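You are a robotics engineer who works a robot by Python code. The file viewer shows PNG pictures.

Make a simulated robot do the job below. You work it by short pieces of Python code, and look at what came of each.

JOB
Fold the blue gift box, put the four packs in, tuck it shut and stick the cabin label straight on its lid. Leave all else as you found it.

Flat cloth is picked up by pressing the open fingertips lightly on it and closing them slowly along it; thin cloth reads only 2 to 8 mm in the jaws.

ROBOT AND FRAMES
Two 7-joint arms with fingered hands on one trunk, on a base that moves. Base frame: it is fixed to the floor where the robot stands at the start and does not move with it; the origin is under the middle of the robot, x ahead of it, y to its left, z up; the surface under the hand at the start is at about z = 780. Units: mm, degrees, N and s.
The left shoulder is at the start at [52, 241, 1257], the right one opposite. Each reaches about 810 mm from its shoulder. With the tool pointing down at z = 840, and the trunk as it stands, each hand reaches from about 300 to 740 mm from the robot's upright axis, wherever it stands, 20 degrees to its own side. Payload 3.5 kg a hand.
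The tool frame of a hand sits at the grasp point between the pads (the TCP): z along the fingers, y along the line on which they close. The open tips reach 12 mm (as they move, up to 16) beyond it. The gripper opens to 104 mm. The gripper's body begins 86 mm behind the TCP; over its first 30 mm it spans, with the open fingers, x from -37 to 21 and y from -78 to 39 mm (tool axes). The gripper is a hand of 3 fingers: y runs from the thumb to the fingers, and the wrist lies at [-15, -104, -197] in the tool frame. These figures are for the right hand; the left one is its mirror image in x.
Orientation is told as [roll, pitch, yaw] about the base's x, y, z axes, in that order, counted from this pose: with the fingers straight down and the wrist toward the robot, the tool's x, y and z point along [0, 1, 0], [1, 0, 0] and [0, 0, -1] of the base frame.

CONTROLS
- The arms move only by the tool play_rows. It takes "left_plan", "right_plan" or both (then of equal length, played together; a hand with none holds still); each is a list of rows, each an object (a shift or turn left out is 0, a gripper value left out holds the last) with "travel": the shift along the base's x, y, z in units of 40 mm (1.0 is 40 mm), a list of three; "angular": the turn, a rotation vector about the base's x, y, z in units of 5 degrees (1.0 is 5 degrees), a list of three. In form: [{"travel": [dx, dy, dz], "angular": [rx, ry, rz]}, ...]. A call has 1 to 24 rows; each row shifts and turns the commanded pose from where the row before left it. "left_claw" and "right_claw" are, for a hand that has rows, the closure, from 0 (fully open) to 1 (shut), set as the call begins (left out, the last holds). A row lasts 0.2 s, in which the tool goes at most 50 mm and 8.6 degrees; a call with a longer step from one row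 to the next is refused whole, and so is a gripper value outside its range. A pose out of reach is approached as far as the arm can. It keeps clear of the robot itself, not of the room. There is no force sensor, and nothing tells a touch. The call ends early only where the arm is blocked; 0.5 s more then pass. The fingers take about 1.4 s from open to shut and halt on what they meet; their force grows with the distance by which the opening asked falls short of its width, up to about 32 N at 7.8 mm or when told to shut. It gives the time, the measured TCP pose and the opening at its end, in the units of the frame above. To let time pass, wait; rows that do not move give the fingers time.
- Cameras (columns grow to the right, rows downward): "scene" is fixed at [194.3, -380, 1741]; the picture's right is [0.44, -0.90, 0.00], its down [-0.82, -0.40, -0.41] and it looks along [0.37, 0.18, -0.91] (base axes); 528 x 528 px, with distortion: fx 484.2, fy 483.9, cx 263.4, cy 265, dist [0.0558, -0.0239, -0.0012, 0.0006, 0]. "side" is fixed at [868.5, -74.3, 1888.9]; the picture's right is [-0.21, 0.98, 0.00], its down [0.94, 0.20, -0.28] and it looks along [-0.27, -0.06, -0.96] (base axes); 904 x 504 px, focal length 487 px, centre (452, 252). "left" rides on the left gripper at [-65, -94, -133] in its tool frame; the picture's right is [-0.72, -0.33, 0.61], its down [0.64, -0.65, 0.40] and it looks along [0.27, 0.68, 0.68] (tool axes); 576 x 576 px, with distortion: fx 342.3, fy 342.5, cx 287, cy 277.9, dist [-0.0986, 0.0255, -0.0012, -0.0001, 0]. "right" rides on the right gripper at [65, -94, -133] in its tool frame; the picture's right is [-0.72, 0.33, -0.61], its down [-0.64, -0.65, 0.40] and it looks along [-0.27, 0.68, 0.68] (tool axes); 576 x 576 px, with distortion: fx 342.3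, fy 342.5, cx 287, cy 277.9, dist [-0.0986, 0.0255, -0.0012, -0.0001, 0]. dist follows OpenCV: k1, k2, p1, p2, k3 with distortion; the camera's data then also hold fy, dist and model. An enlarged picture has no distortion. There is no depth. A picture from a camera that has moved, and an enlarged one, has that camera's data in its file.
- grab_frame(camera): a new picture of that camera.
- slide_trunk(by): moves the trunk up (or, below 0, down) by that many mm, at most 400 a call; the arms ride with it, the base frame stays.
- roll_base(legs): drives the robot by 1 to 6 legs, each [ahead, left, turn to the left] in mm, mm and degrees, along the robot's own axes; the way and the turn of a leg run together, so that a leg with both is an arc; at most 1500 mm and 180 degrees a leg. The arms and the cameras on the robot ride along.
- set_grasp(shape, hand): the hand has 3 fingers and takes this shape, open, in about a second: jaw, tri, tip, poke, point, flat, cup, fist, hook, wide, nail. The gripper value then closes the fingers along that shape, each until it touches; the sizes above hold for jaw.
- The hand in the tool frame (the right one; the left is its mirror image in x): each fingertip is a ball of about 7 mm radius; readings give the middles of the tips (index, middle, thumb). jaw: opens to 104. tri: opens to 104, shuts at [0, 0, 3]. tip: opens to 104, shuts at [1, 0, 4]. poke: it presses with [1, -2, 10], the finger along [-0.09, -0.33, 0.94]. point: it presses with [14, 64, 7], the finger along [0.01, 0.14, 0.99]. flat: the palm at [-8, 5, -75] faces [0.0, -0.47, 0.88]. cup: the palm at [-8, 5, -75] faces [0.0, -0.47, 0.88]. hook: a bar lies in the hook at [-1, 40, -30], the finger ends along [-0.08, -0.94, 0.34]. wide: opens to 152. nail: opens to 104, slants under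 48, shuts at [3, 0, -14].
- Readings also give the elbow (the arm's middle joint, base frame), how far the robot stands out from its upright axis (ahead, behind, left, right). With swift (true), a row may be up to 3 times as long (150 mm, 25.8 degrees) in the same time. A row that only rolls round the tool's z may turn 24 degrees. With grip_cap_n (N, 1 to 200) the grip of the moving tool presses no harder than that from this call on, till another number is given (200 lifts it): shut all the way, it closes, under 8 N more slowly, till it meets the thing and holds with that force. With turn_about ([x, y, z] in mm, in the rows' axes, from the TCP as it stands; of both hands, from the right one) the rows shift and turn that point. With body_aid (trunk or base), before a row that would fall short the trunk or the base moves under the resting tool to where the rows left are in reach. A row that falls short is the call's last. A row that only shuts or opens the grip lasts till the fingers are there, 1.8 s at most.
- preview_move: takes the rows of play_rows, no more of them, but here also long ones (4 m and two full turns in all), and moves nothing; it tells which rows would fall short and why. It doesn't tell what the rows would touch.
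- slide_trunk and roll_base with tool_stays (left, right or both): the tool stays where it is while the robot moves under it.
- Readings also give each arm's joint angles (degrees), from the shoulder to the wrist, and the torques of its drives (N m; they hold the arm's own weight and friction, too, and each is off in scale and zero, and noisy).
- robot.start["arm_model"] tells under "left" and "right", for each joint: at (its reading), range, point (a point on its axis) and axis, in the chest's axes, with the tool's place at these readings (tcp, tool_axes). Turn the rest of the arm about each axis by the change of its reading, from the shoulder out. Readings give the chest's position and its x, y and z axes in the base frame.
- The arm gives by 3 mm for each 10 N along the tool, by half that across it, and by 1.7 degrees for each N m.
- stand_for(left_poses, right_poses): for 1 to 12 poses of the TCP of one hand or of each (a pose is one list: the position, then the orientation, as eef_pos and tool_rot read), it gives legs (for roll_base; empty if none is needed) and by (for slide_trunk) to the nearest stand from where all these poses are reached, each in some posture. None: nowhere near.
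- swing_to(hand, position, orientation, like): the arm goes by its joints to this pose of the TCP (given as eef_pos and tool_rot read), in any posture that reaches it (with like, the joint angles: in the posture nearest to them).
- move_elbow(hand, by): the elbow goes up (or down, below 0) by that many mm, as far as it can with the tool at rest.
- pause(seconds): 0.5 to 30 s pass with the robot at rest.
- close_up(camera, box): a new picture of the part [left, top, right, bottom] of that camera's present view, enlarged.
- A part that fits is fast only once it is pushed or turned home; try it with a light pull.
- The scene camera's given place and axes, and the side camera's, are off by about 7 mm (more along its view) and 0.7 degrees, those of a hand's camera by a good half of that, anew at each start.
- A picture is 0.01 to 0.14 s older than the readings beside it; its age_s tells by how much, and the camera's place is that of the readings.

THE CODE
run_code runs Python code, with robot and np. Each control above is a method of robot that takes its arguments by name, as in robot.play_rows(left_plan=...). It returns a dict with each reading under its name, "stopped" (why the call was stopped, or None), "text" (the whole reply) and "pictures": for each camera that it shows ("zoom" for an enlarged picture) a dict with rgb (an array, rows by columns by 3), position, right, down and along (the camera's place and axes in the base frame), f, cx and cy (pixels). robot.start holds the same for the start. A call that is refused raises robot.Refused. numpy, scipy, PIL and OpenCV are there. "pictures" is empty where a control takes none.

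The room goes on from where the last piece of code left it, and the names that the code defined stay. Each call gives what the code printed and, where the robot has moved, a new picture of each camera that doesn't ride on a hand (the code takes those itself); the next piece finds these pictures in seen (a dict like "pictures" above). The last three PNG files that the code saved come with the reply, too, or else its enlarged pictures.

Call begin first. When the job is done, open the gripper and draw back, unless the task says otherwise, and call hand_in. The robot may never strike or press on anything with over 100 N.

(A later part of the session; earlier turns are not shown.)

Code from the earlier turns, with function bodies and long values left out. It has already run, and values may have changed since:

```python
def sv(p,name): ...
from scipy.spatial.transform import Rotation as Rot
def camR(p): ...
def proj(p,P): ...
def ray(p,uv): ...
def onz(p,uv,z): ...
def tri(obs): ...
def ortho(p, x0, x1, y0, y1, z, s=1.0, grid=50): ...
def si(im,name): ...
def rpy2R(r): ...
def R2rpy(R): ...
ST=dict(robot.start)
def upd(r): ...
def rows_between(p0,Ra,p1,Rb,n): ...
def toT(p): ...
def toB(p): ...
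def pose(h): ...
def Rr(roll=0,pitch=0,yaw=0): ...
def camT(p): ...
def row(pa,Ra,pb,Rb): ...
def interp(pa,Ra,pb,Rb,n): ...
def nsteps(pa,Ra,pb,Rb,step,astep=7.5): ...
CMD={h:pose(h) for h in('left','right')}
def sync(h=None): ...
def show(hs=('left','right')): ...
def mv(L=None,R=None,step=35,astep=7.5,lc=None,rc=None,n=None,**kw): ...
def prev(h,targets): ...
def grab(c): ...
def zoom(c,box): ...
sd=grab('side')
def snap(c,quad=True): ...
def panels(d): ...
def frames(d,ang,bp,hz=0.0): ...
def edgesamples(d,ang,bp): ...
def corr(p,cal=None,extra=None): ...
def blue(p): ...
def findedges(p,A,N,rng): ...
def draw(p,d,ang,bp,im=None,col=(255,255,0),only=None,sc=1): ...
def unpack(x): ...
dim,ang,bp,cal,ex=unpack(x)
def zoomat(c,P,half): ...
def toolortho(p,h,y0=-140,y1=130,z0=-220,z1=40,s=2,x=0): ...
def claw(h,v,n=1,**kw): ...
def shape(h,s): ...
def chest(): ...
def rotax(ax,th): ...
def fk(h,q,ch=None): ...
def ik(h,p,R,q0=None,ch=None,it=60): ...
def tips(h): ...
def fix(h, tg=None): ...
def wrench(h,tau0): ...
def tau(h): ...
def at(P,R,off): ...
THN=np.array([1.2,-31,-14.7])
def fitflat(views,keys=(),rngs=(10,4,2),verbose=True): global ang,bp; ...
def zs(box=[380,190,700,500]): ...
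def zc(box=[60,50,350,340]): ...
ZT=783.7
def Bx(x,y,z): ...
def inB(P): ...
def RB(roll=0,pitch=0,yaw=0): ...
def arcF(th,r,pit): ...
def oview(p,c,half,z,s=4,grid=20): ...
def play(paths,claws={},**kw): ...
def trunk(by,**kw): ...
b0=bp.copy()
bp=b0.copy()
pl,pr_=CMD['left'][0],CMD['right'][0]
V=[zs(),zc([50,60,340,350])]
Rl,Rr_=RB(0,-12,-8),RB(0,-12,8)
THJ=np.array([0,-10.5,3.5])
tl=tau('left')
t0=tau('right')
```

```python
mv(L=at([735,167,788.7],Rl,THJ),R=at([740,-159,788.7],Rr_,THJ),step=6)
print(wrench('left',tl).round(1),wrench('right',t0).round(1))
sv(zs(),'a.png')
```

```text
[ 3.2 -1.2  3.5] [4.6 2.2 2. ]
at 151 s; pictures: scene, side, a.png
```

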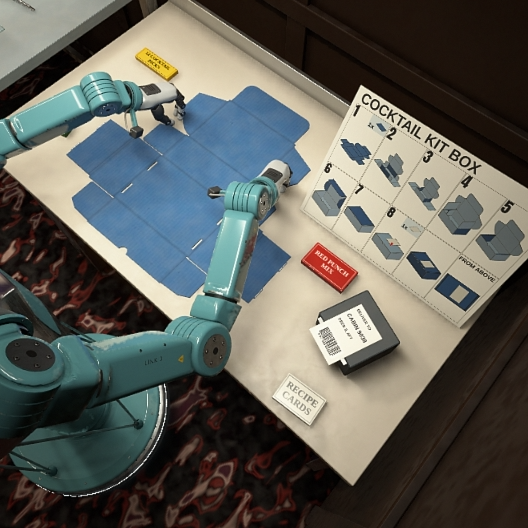

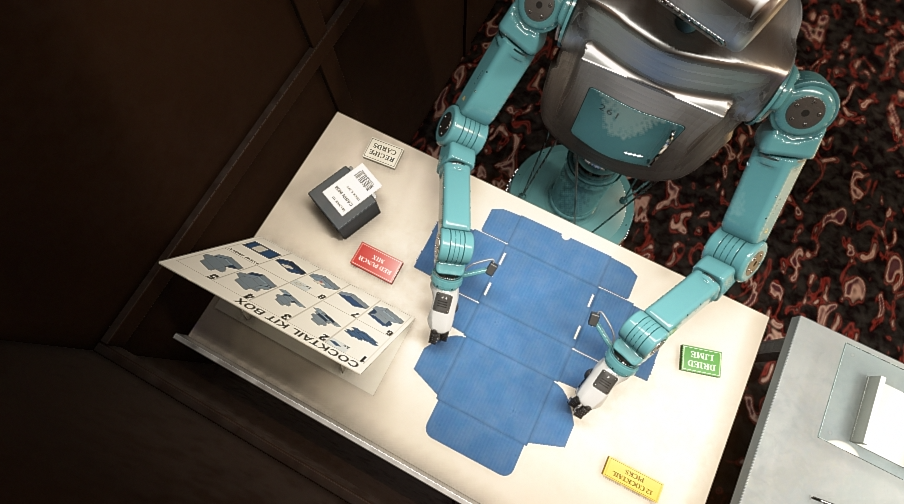

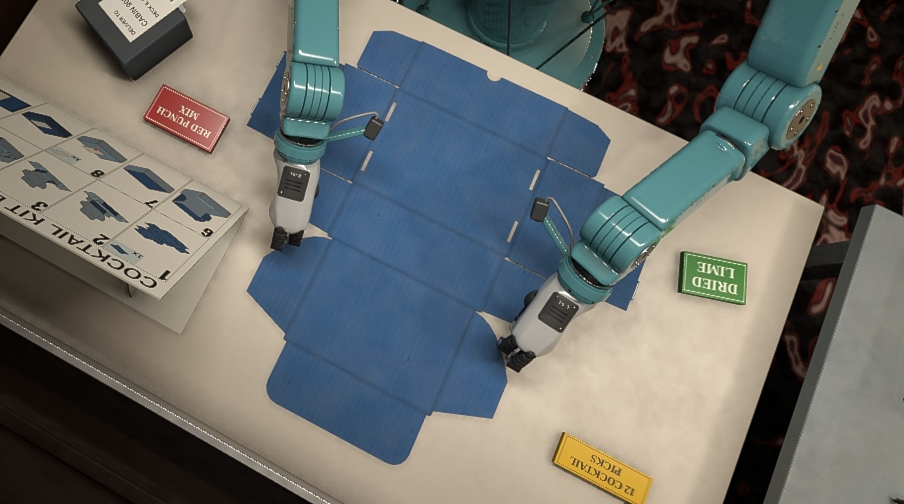

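```python
mv(L=at([670,163,788.7],Rl,THJ),R=at([670,-163,788.7],Rr_,THJ),step=7)
mv(L=at([673,163,830],Rl,THJ),R=at([673,-163,830],Rr_,THJ),step=14)
mv(L=([640,200,900],Rr(0,0,-20)),R=([640,-200,900],Rr(0,0,20)),step=25)
r=upd(robot.roll_base(legs=[[-110,0,0]])); sync(); trunk(40); show()
bp[:2]=[511,0]; bp[3]=0
V=[zs([400,170,720,470]),zc([30,80,320,370]),grab('left'),grab('right')]; fitflat(V,['F'],rngs=(12,5,2)); si(draw(V[0],dim,ang,bp),'a.png')
si(np.hstack([draw(V[2],dim,ang,bp),draw(V[3],dim,ang,bp)]),'b.png')
si(ortho(corr(V[0]),320,450,-250,250,781.5,2,10),'c.png')
```

```text
chest [ 1.90e+01 -1.00e+00  1.19e+03] None
left p [530.  198.4 937.5] rpy [ -0.3  -0.2 -20.3] err [0. 0. 0.] open 7.9 q [48.5, 30.1, -27.6, 103.9, 39.5, -86.9, 14.4] el [228. 379. 999.]
right p [ 530.  -199.   940.2] rpy [ 0.   0.4 20.6] err [0. 0. 0.] open 9.1 q [48.6, 29.8, -26.9, 103.8, 39.5, -88.1, 13.7] el [ 233. -380.  998.]
bp [5.097e+02 7.000e-01 7.837e+02 3.000e-01] {'F': 0.8} n 514 med 0.43
at 158 s; pictures: scene, side, a.png, b.png, c.png
```

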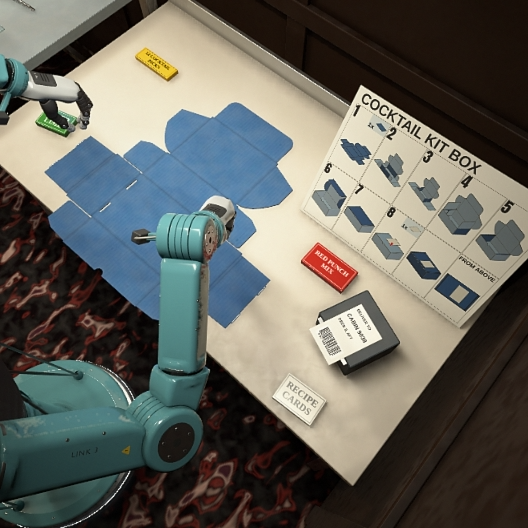

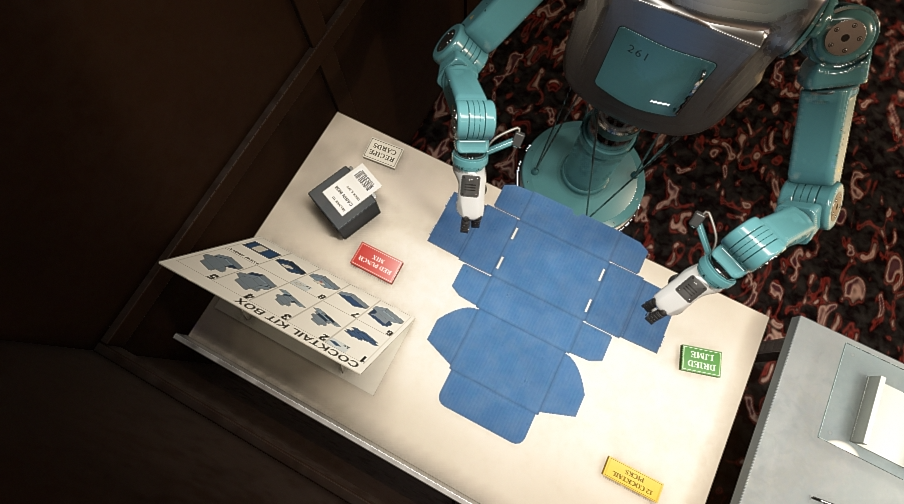

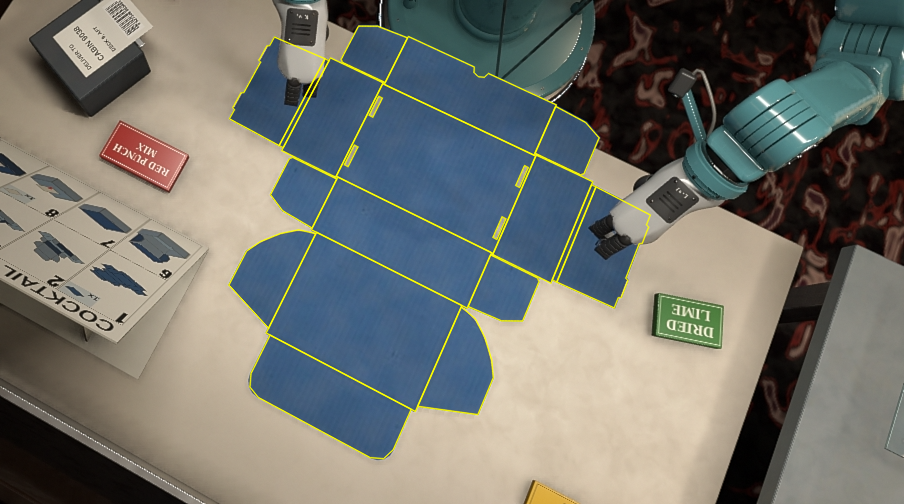

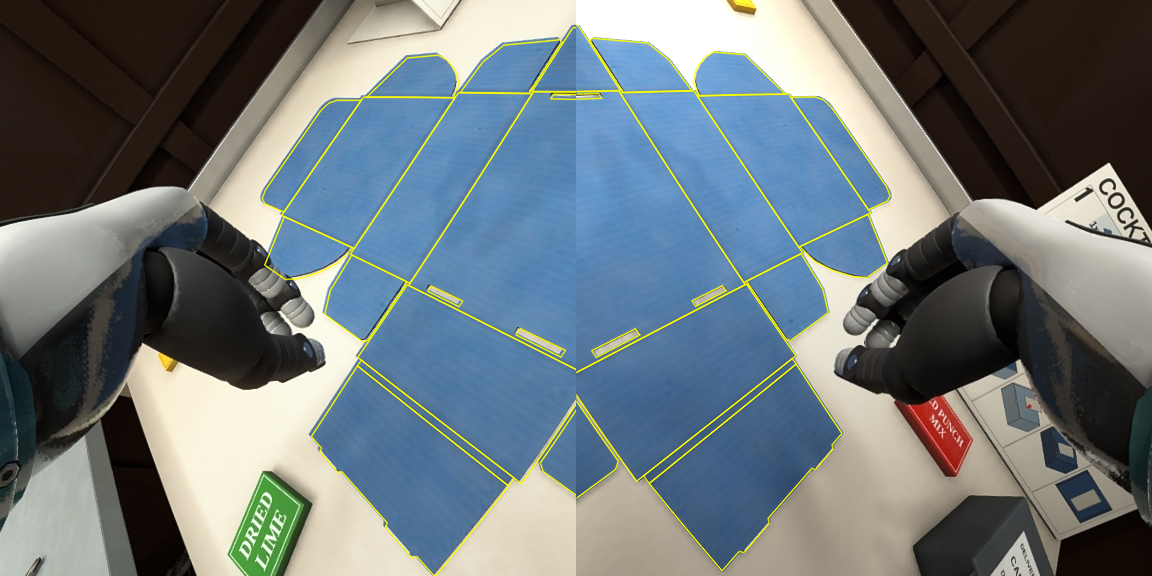

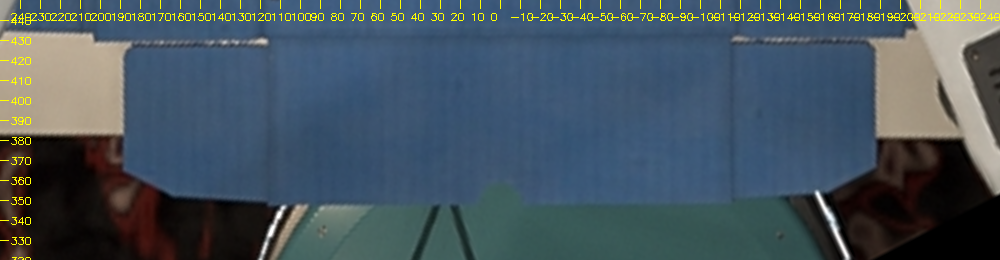

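```python
mv(L=(Bx(15,55,60),RB(0,0,-70)),lc=.45,step=25)
mv(L=(Bx(15,55,15),None),step=12); tl=tau('left')
mv(L=(Bx(15,55,7),None),step=4); print(wrench('left',tl))
shape('right','nail'); claw('right',.56); print(ST['right_fingertips'])
Rn=RB(0,-28,0); YY=-60
print(prev('right',[at(Bx(-180,YY,60),Rn,THN),at(Bx(-180,YY,-13),Rn,THN)]))
mv(R=at(Bx(-180,YY,60),Rn,THN),step=25)
mv(R=at(Bx(-180,YY,-12),Rn,THN),step=12); t0=tau('right'); show()
mv(R=at(Bx(-149,YY,-12),Rn,THN),step=8); print(inB(tips('right')).round(1),wrench('right',t0))
sv(grab('right'),'a.png')
```

```text
[-0.26182763  0.14820842  4.28426238]
[[0.9, 30.8, -14.1], [-8.8, -4.4, -47.1], [1.1, -31.0, -15.5]]
every row is in reach
right fingertips at the last pose, as now bent (base frame): [[416.0, 58.0, 799.0], [369.0, 60.0, 812.0], [363.0, 72.0, 771.0]]
left p [526.5  55.8 794.7] rpy [ -0.   -0.1 -69.8] err [2.1 0.  4. ] open 57.4 q [51.5, 13.1, -41.9, 68.2, 59.7, -67.6, -41.9] el [257. 288. 986.]
right p [366.3 -62.9 772.8] rpy [ -0.  -28.1   0.1] err [ 2.  -1.7 -0.5] open 45.8 q [3.5, 18.7, -55.6, 114.9, -51.8, -64.8, 68.9] el [  33. -314.  893.]
[[ -92.2  -61.7   17. ]
 [-138.8  -71.3   29.6]
 [-147.3  -61.3  -10.8]] [-1.67103789  0.15927603  0.52800485]
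at 172 s; pictures: scene, side, a.png
```

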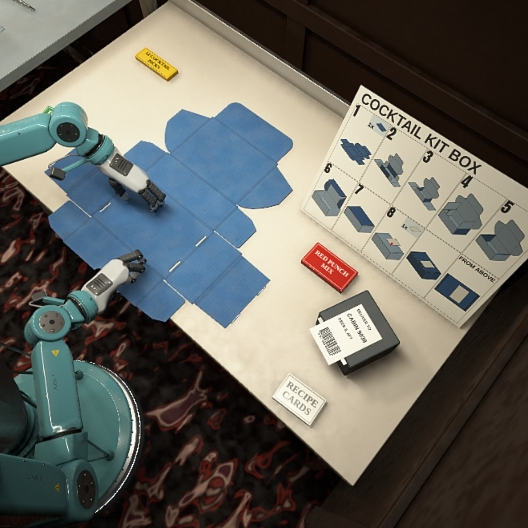

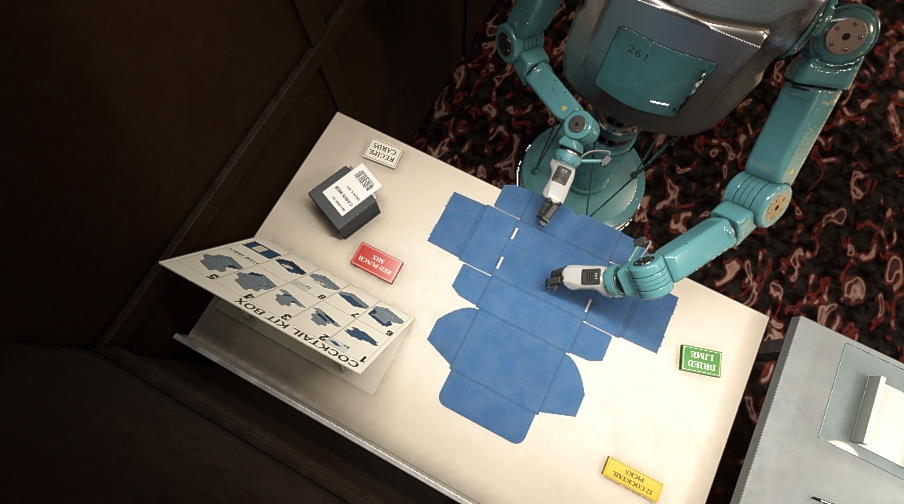

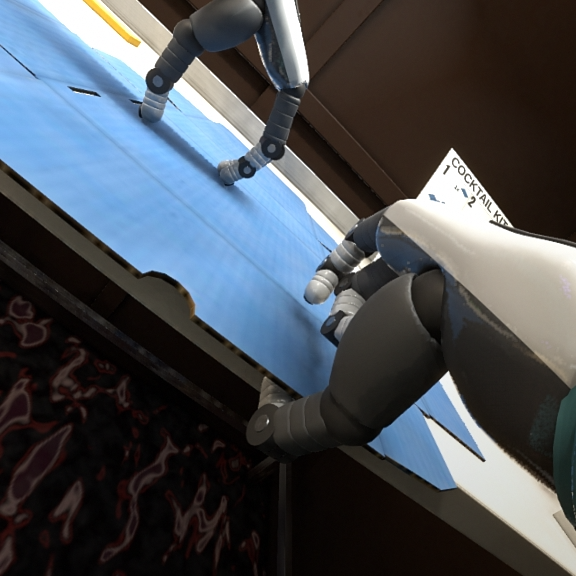

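```python
mv(L=(Bx(15,55,4),None)); print(wrench('left',tl))
def arcF(th,r=70,off=10,yy=-60):
    t=np.radians(th); pit=min(-5,-28+th*.4)
    return at(Bx(-76.4-r*np.cos(t)-off*np.sin(t),yy,-1+r*np.sin(t)-off*np.cos(t)),RB(0,pit,0),THN)
ims=[]
for a,b in((0,30),(30,65),(65,100)):
    play({'right':[arcF(th) for th in np.arange(a+5,b+1,5)]})
    print(b,inB(tips('right'))[2].round(1),wrench('right',t0).round(1)); ims.append(grab('right')['rgb'])
si(np.hstack(ims).astype('uint8'),'a.png'); sv(grab('left'),'b.png')
```

```text
[-0.31012801 -0.46107925  8.00223795]
30 [-140.5  -61.7   23.4] [-7.1 -2.6 -2. ]
65 [-114.   -62.1   58.4] [-6.9 -1.6 -4.7]
100 [-73.  -61.1  71.5] [-7.2 -0.9 -4.3]
at 178 s; pictures: scene, side, a.png, b.png
```

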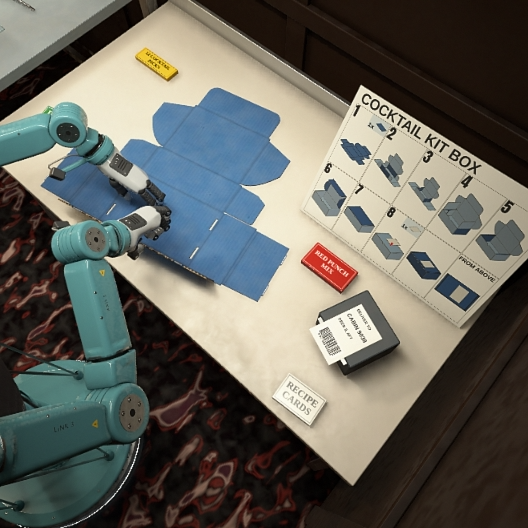

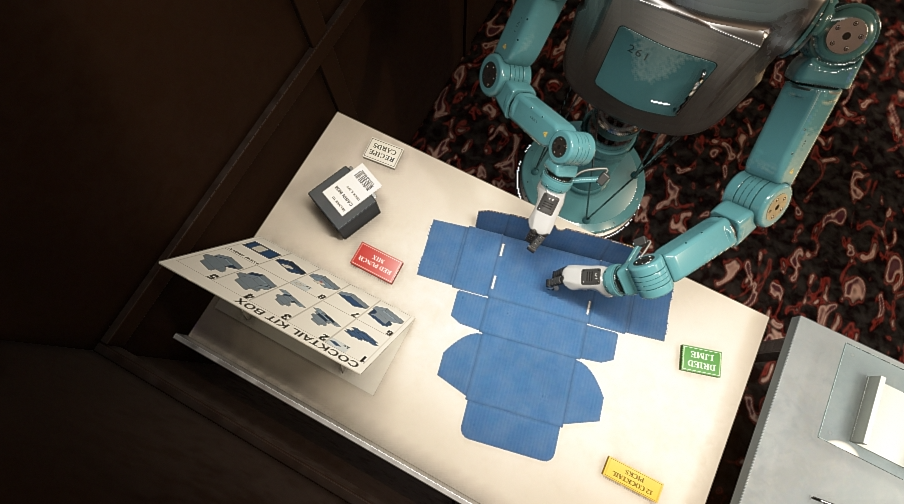

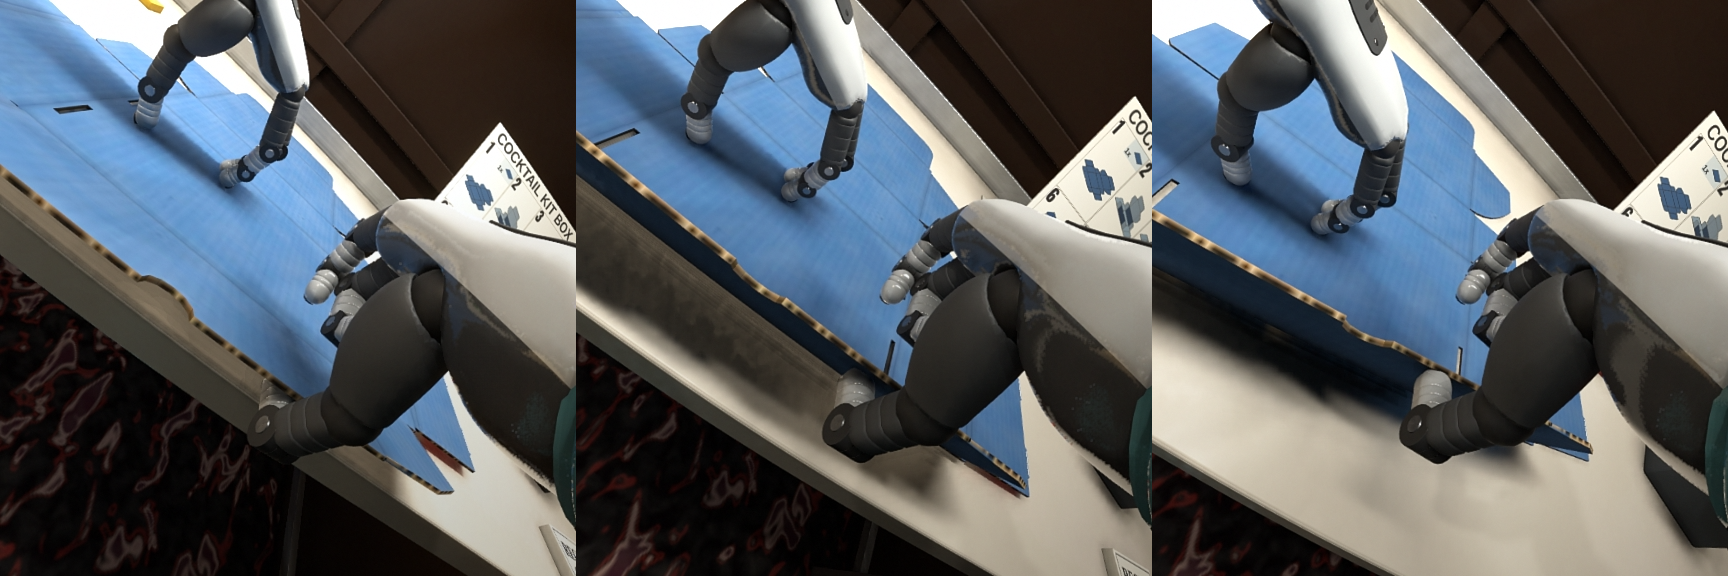

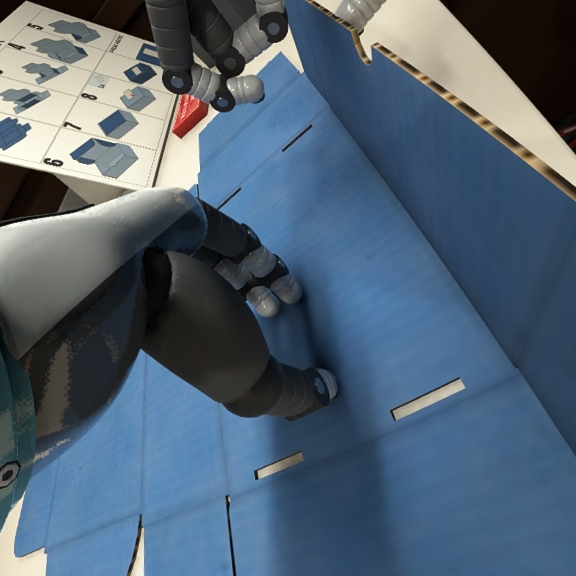

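```python
SKIP=set()
def edgesamples(d,ang,bp):
    P,Fm=frames(d,ang,bp); A=[];N=[]
    def add(k,p,q,cen,n,inv=False):
        p=np.array(p);q=np.array(q); t=(q-p)/np.linalg.norm(q-p); nn=np.array([t[1],-t[0]])
        if (nn@((p+q)/2-cen)<0)!=inv: nn=-nn
        R,tt=Fm[k]
        for f in np.linspace(.2,.8,n):
            A.append(R@np.array([*(p+(q-p)*f),0])+tt); N.append(np.r_[R@np.array([*t,0]),R@np.array([*nn,0])])
    for k,v in P.items():
        if k in('base','_slots') or k in SKIP: continue
        pol=v[3]; cen=np.mean(pol,0)
        for i in v[4]: add(k,pol[i],pol[(i+1)%len(pol)],cen,5)
    if 'slots' not in SKIP:
      for q in P['_slots']:
        for i in range(4): add('base',q[i],q[(i+1)%4],np.mean(q,0),3 if i%2==0 else 2,True)
    return np.array(A),np.array(N)
def mp(k,xy,a=None,b=None):
    P,Fm=frames(dim,a or ang,bp if b is None else b); R,t=Fm[k]; return R@np.array([xy[0],xy[1],xy[2] if len(xy)>2 else 0.])+t
ZSB=[400,170,720,470]; ZCB=[30,60,320,350]
V=[zs(ZSB),zc(ZCB),grab('left'),grab('right')]
# two tuck/dust corners in the full side picture for a start value
s_=corr(sd); q=onz(s_,[[437,369],[602,424]],ZT); print(q)
m=np.array([[159.1+117,-180.3],[159.1+117,180.3]])
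q=onz(s_,[[440,379],[602,424]],ZT)[:,:2]; yaw=np.degrees(np.arctan2(*(q[1]-q[0])[::-1]))-90
bp[3]=yaw; bp[:2]=q.mean(0)-Rot.from_euler('z',yaw,degrees=True).as_matrix()[:2,:2]@m.mean(0); print(bp)
SKIP={'F','eFL','eFR'}; fitflat(V,[],rngs=(15,8,4,2)); ang['F']=75
print(inB(tips('right')).round(1),inB(tips('left')).round(1))
si(draw(V[0],dim,ang,bp),'a.png'); si(np.hstack([draw(V[2],dim,ang,bp),draw(V[3],dim,ang,bp)]),'b.png')
```

```text
[[ 833.47967698 -128.05752603  783.7       ]
 [ 772.46604963  239.49491182  783.7       ]]
[541.18002431   4.67182896 783.73804205  12.33135773]
bp [536.5  -2.2 783.7  11.9] {} n 359 med 0.28
[[ -49.4  -49.8   75.8]
 [ -88.8  -51.5  105.3]
 [-109.4  -36.9   71.5]] [[ 0.7 27.4  7.2]
 [17.5 27.5  7.1]
 [-1.4 88.2  9. ]]
at 178 s; pictures: a.png, b.png
```

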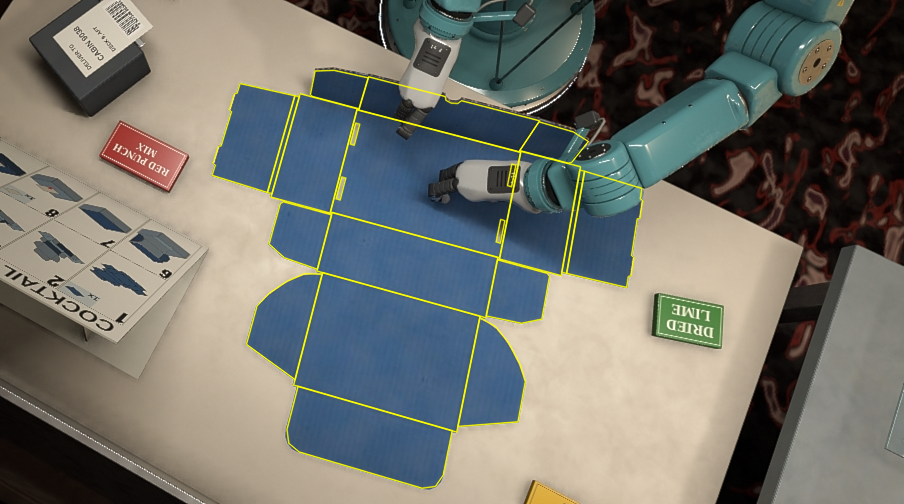

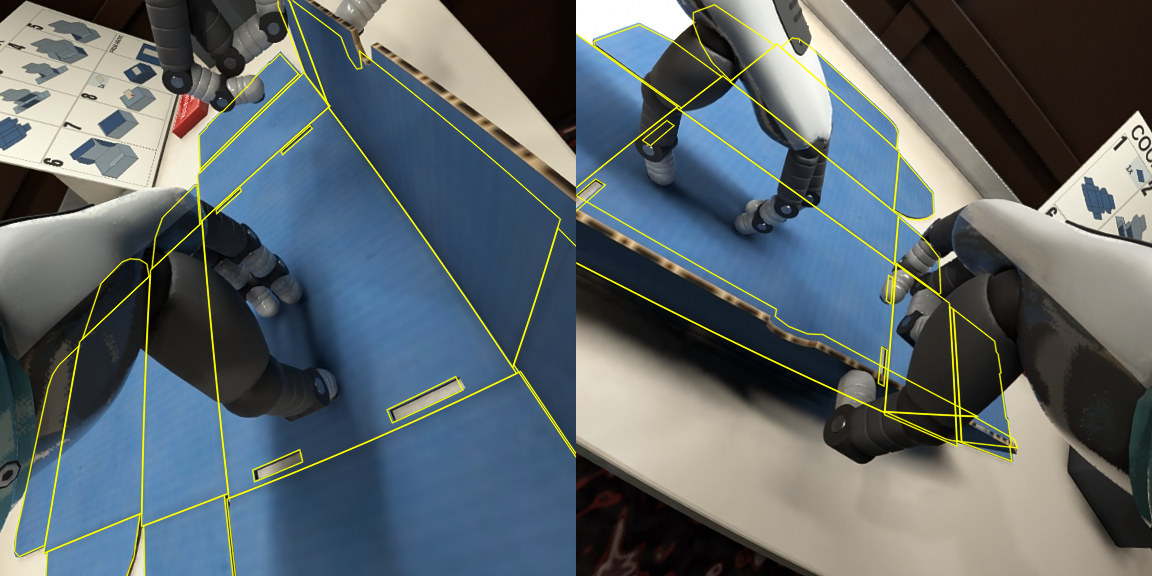

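```python
p,R=CMD['right']
fs=[]
for d in(3,6,10,15,22,30,40):
    mv(R=(p+[-d*.95,-d*.2,d*.1],R)); fs.append((d,wrench('right',t0).round(1).tolist()))
print(fs)
V=[zs(ZSB),zc(ZCB),grab('left'),grab('right')]
def multi(p,key,vals,only):
    im=None
    for v,c in zip(vals,[(255,0,0),(255,255,0),(0,255,0),(255,0,255),(0,255,255)]):
        a=dict(ang); a[key]=v; im=draw(p,dim,a,bp,im,c,only)
    return im
si(np.hstack([multi(V[2],'F',[40,50,60],['F']),multi(V[3],'F',[40,50,60],['F'])]),'b.png')
```

```text
[(3, [-5.9, -0.3, -4.1]), (6, [-5.8, -0.2, -5.7]), (10, [-5.4, 0.3, -4.5]), (15, [-6.0, 0.3, -4.1]), (22, [-5.8, 0.5, -3.0]), (30, [-5.6, -0.4, -2.6]), (40, [-4.1, 0.7, -3.1])]
at 182 s; pictures: scene, side, b.png
```

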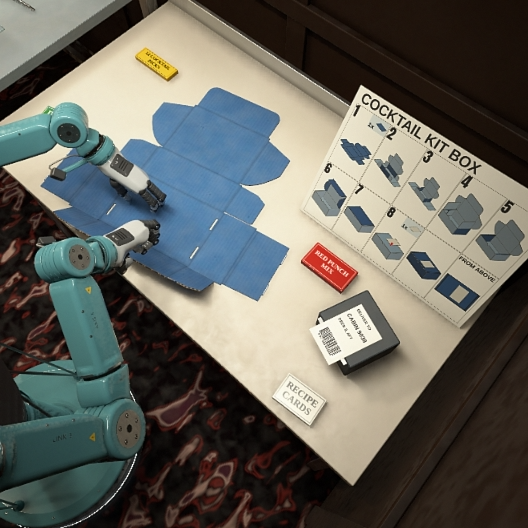

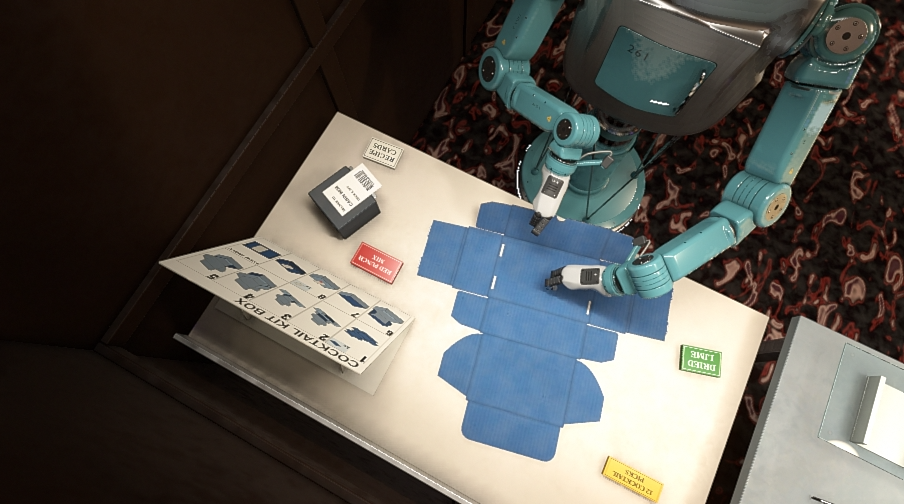

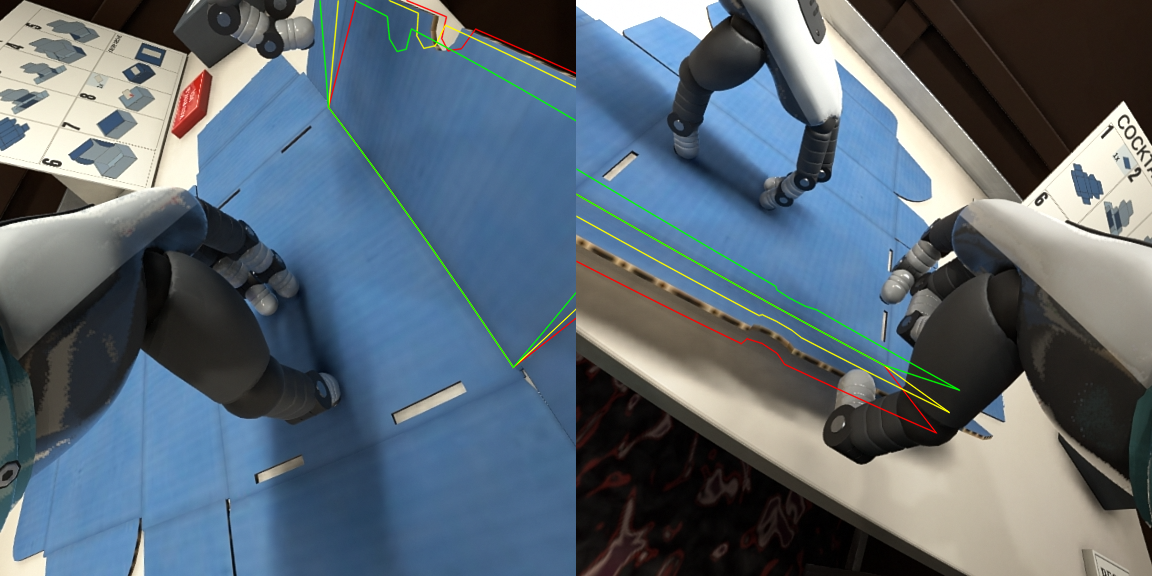

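```python
LOG=[]
def upd(r):
    for k,v in r.items():
        if k not in('pictures',): ST[k]=v
    if r.get('stopped'): print('STOPPED:',r['stopped'])
    if 'left_joint angles' in r:
        LOG.append({h:(list(r[h+'_joint angles']),list(r[h+'_joint torques'])) for h in('left','right')}|{'ch':chest()})
    return r
ang['F']=46
mv(R=(CMD['right'][0]+[-20,-10,70],None),step=20)
shape('right','point'); claw('right',0); print(ST['right_fingertips'])
IDX={'right':np.array([13.1,62,.5]),'left':np.array([-13.1,62,.5])}
mv(L=(CMD['left'][0]+[0,0,25],None),step=15)
mv(L=(Bx(15,12,25),RB(0,0,-78)),lc=0.1,step=15)
mv(L=(Bx(15,12,15),None),step=8); tl=tau('left')
for z in(8,3,-1):
    mv(L=(Bx(15,12,z),None),step=4); print(z,inB(pose('left')[0]).round(1),wrench('left',tl).round(1),ST['left_fingertips'])
def A(**k): a=dict(ang); a.update(k); return a
Rp=RB(0,-30,0)
tg=at(mp('F',(-76.4-68,-28,-25),A(F=46)),Rp,IDX['right']); print(prev('right',[tg])); print(inB(mp('F',(-76.4-68,-28,-25),A(F=46))))
show()
```

```text
[[13.5, 63.3, 0.1], [-10.3, -7.2, -57.1], [18.1, 31.5, -27.5]]
8 [16.8 12.1 10.2] [ 0.3 -0.1  1. ] [[-5.8, 54.2, 3.6], [12.4, 54.1, 3.3], [0.3, -54.5, 3.1]]
3 [17.6 11.7 10.1] [0.3 0.3 9.3] [[-5.8, 54.2, 3.6], [10.6, 54.7, 1.9], [0.3, -54.5, 3.1]]
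-1 [16.4 10.   9.5] [-0.7  1.4 15.4] [[-5.8, 54.2, 3.6], [10.6, 52.1, 3.6], [0.7, -57.0, 1.6]]
every row is in reach
right fingertips at the last pose, as now bent (base frame): [[436.0, 54.0, 817.0], [345.0, 36.0, 831.0], [395.0, 61.0, 824.0]]
[-141.63253373  -28.           31.55778401]
left p [550.5  11.  793.2] rpy [  0.3  -1.6 -66. ] err [ 1.8 -1.7 10.5] open 91.6 q [55.4, 4.9, -42.5, 56.8, 56.4, -61.9, -40.6] el [277. 249. 998.]
right p [410.6 -78.6 915.9] rpy [-0.1 -5.3  0.2] err [0.6 0.1 0.5] open 0.1 q [35.0, 13.8, -44.8, 128.9, -1.5, -108.4, 45.8] el [ 191. -294.  931.]
at 191 s; pictures: scene, side
```

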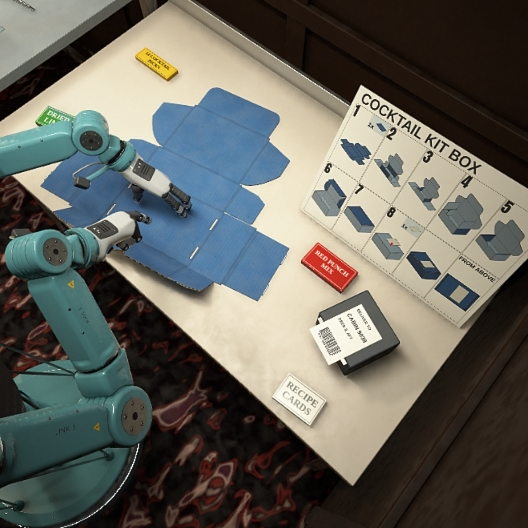

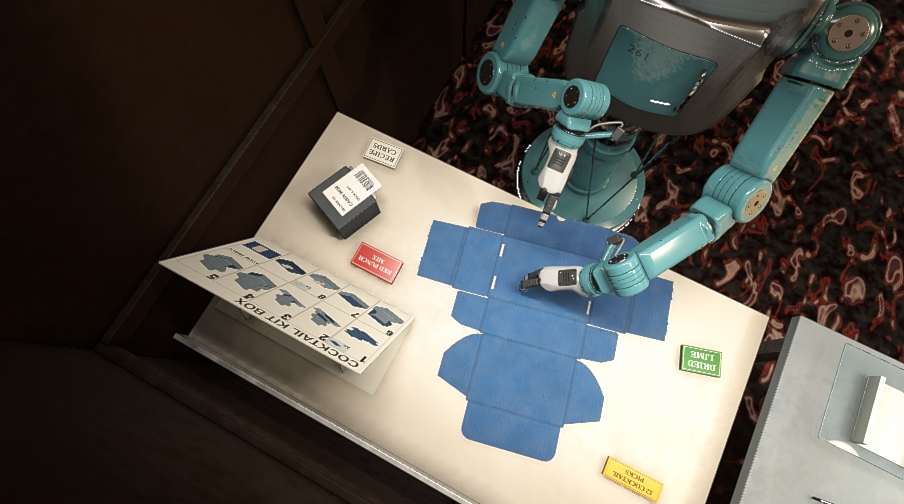

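```python
mv(L=(Bx(15,12,-3),None))
mv(R=at(Bx(-168,-28,110),Rp,IDX['right']),step=20)
mv(R=at(Bx(-160,-28,50),Rp,IDX['right']),step=15)
def pF(th,yy=-28,r=70): return at(mp('F',(-76.4-r,yy,-9.5),A(F=th)),RB(0,-30+max(0,th-60)*.3,0),IDX['right'])
mv(R=pF(42),step=8)
play({'right':[pF(th) for th in range(48,121,6)]})
print(inB(tips('right'))[0].round(1),ST['right_fingertips'][0]); V1=[grab('left'),grab('right'),zs(ZSB)]
play({'right':[pF(th) for th in range(114,77,-6)]})
V=[zs(ZSB),zc(ZCB),grab('left'),grab('right')]; fitflat(V,[],rngs=(8,4,2))
si(np.vstack([np.hstack([multi(V1[0],'F',[110,120,130],['F','base']),multi(V1[1],'F',[110,120,130],['F'])]),np.hstack([multi(V[2],'F',[80,90,100],['F']),multi(V[3],'F',[80,90,100],['F'])])]),'b.png')
```

```text
[-46.3 -28.3  67.1] [14.3, 64.6, -0.4]
bp [536.7  -1.9 783.7  12. ] {} n 315 med 0.24
at 202 s; pictures: scene, side, b.png
```

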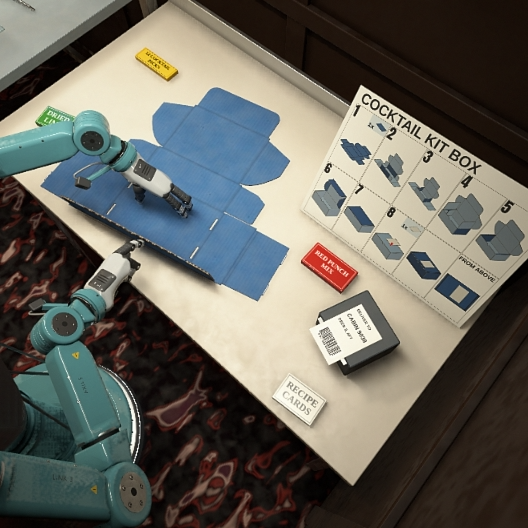

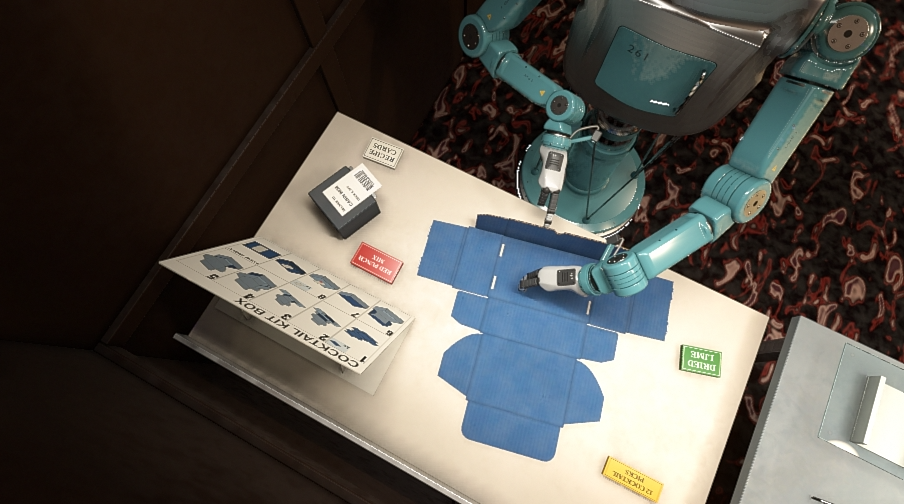

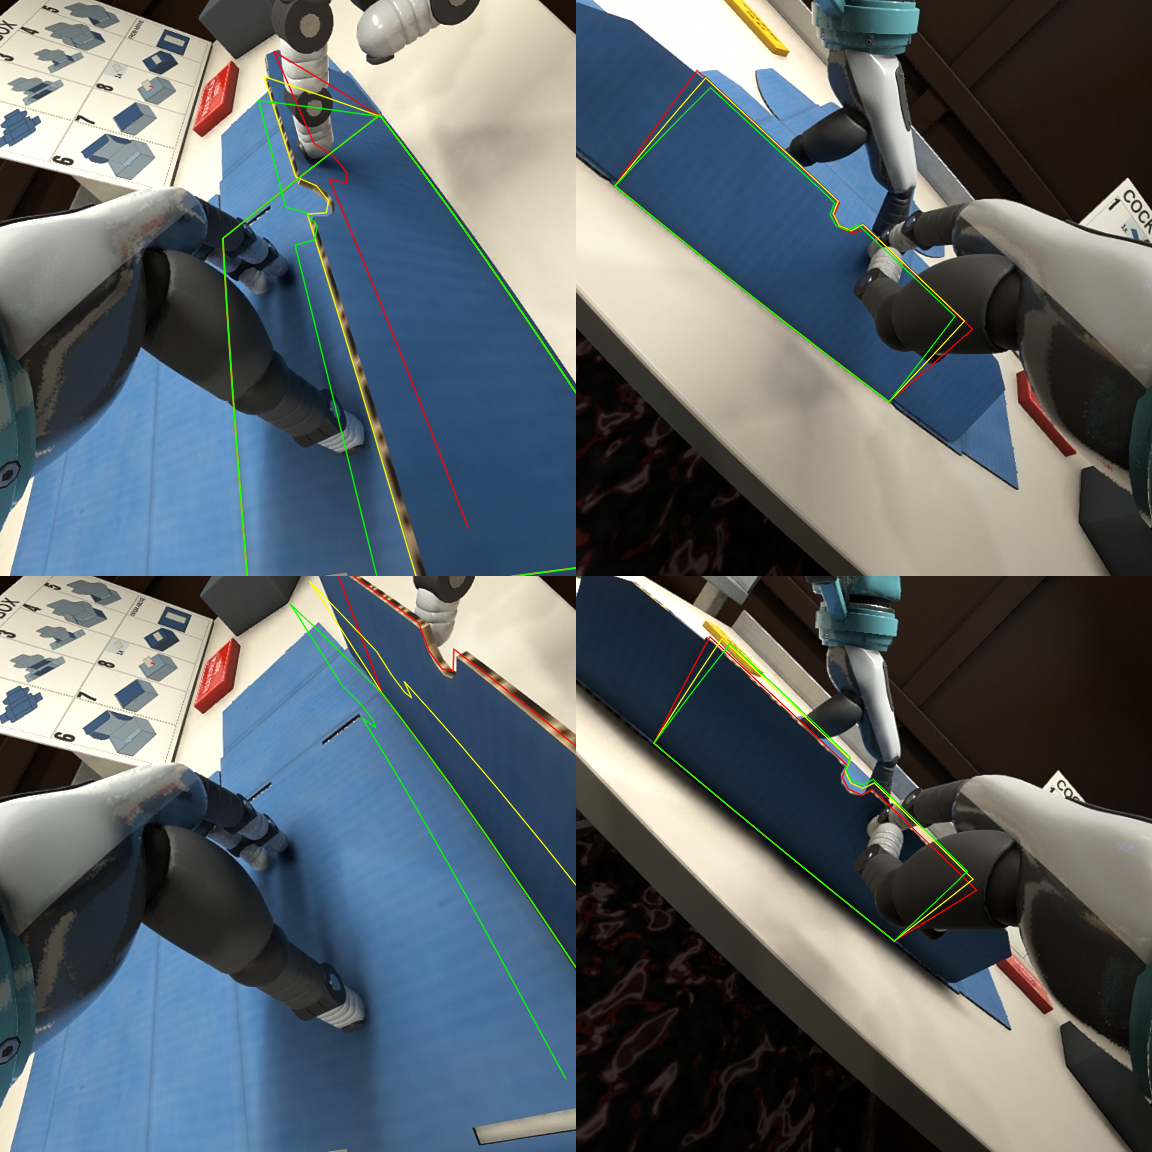

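```python
play({'right':[pF(th) for th in (72,66,60)]})
a=grab('left'); upd(robot.pause(seconds=5)); b=grab('left')
si(np.hstack([multi(a,'F',[70,75,80],['F']),multi(b,'F',[70,75,80],['F'])]),'b.png')
```

```text
at 208 s; pictures: scene, side, b.png
```

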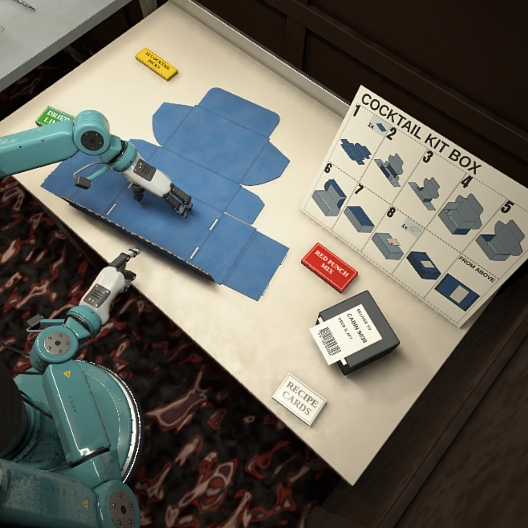

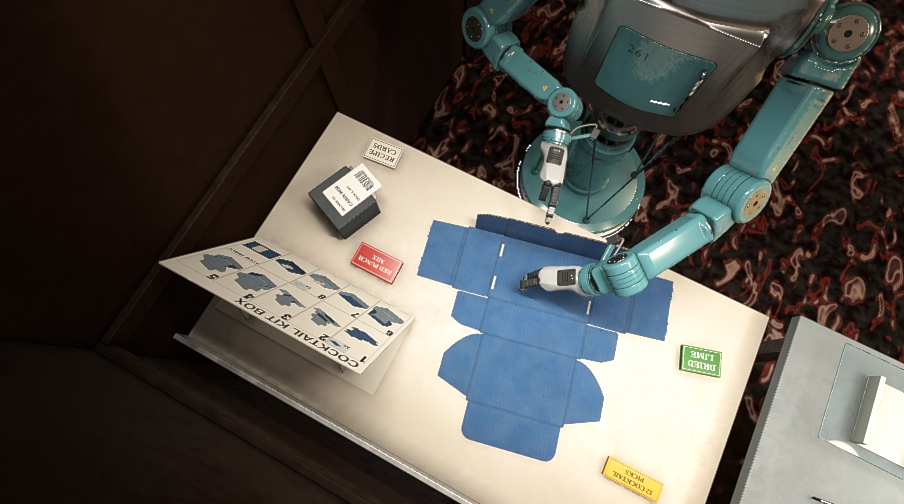

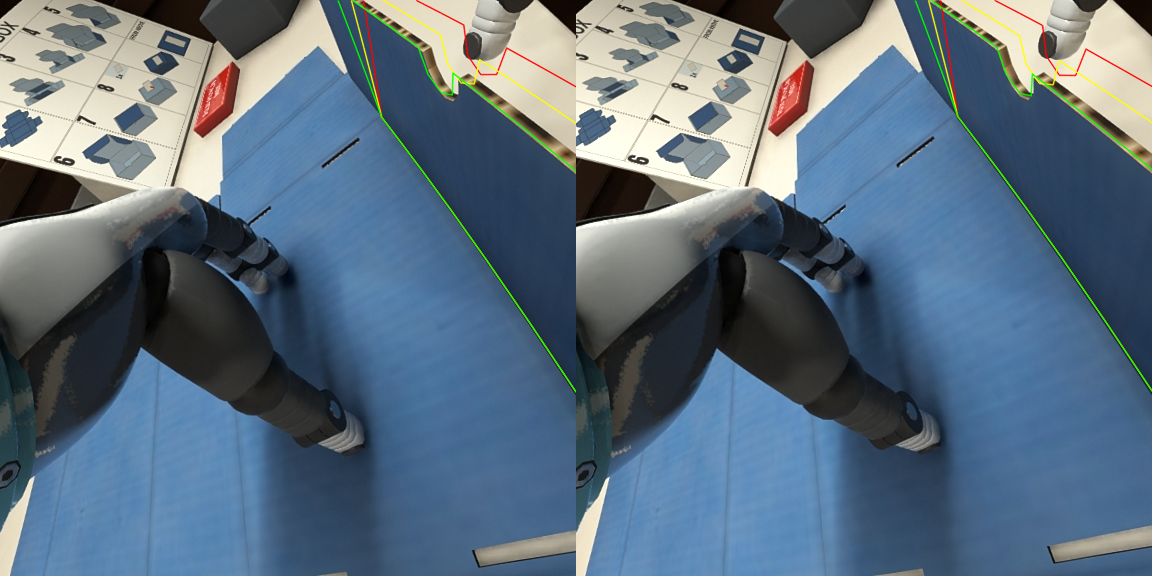

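```python
play({'right':[pF(th) for th in list(range(68,133,8))+[134]]})
a=grab('left')
play({'right':[pF(th) for th in range(126,70,-8)]})
b=grab('left')
si(np.hstack([multi(a,'F',[130,135,140],['F']),multi(b,'F',[85,90,95],['F'])]),'b.png')
```

```text
at 213 s; pictures: scene, side, b.png
```

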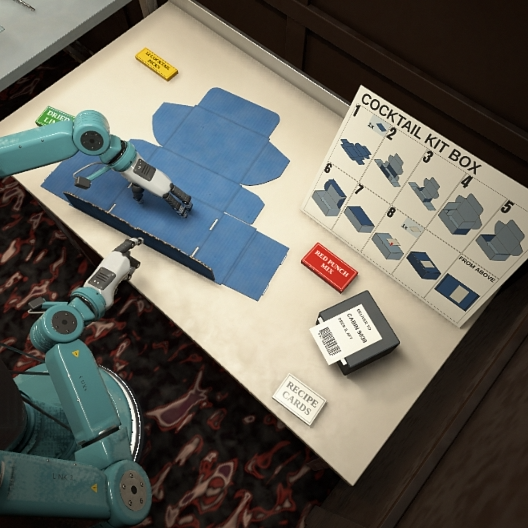

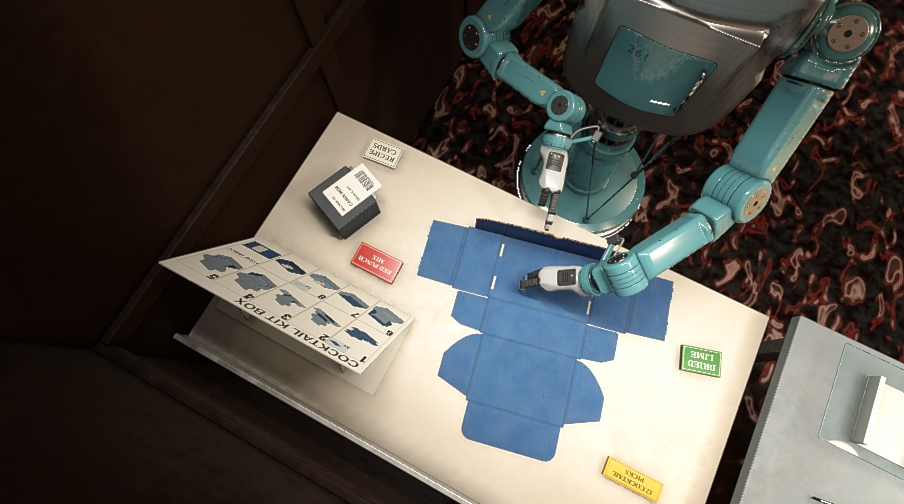

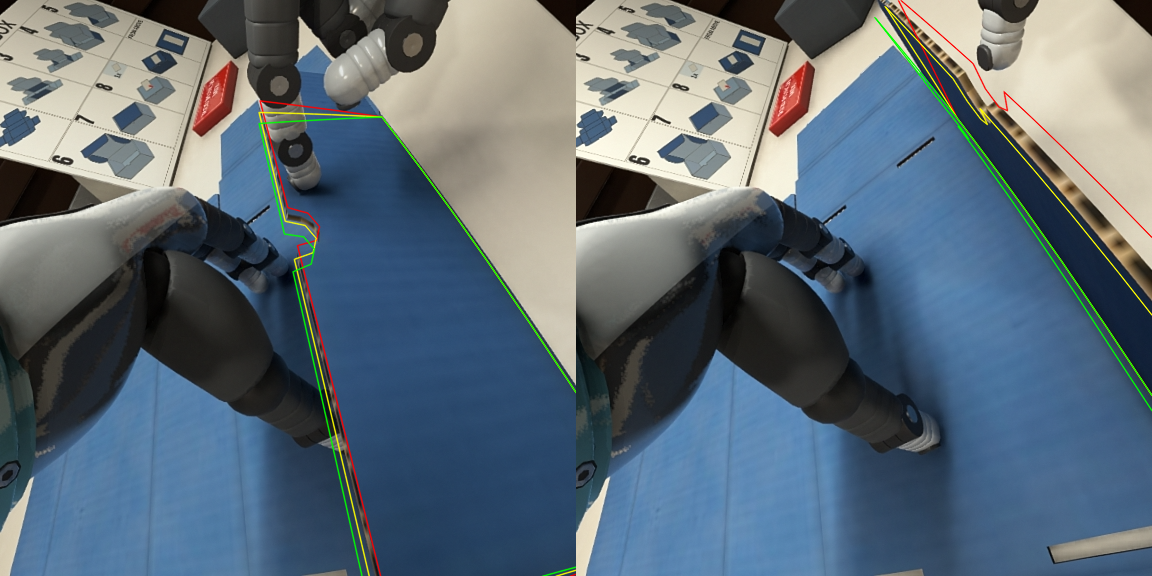

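```python
ang['F']=89
from matplotlib.path import Path as MPath
```

```text
Traceback (most recent call last):
  File "code44", line 3, in <module>
    from matplotlib.path import Path as MPath
ModuleNotFoundError: No module named 'matplotlib'
at 213 s; pictures: none, as the robot has not moved
```

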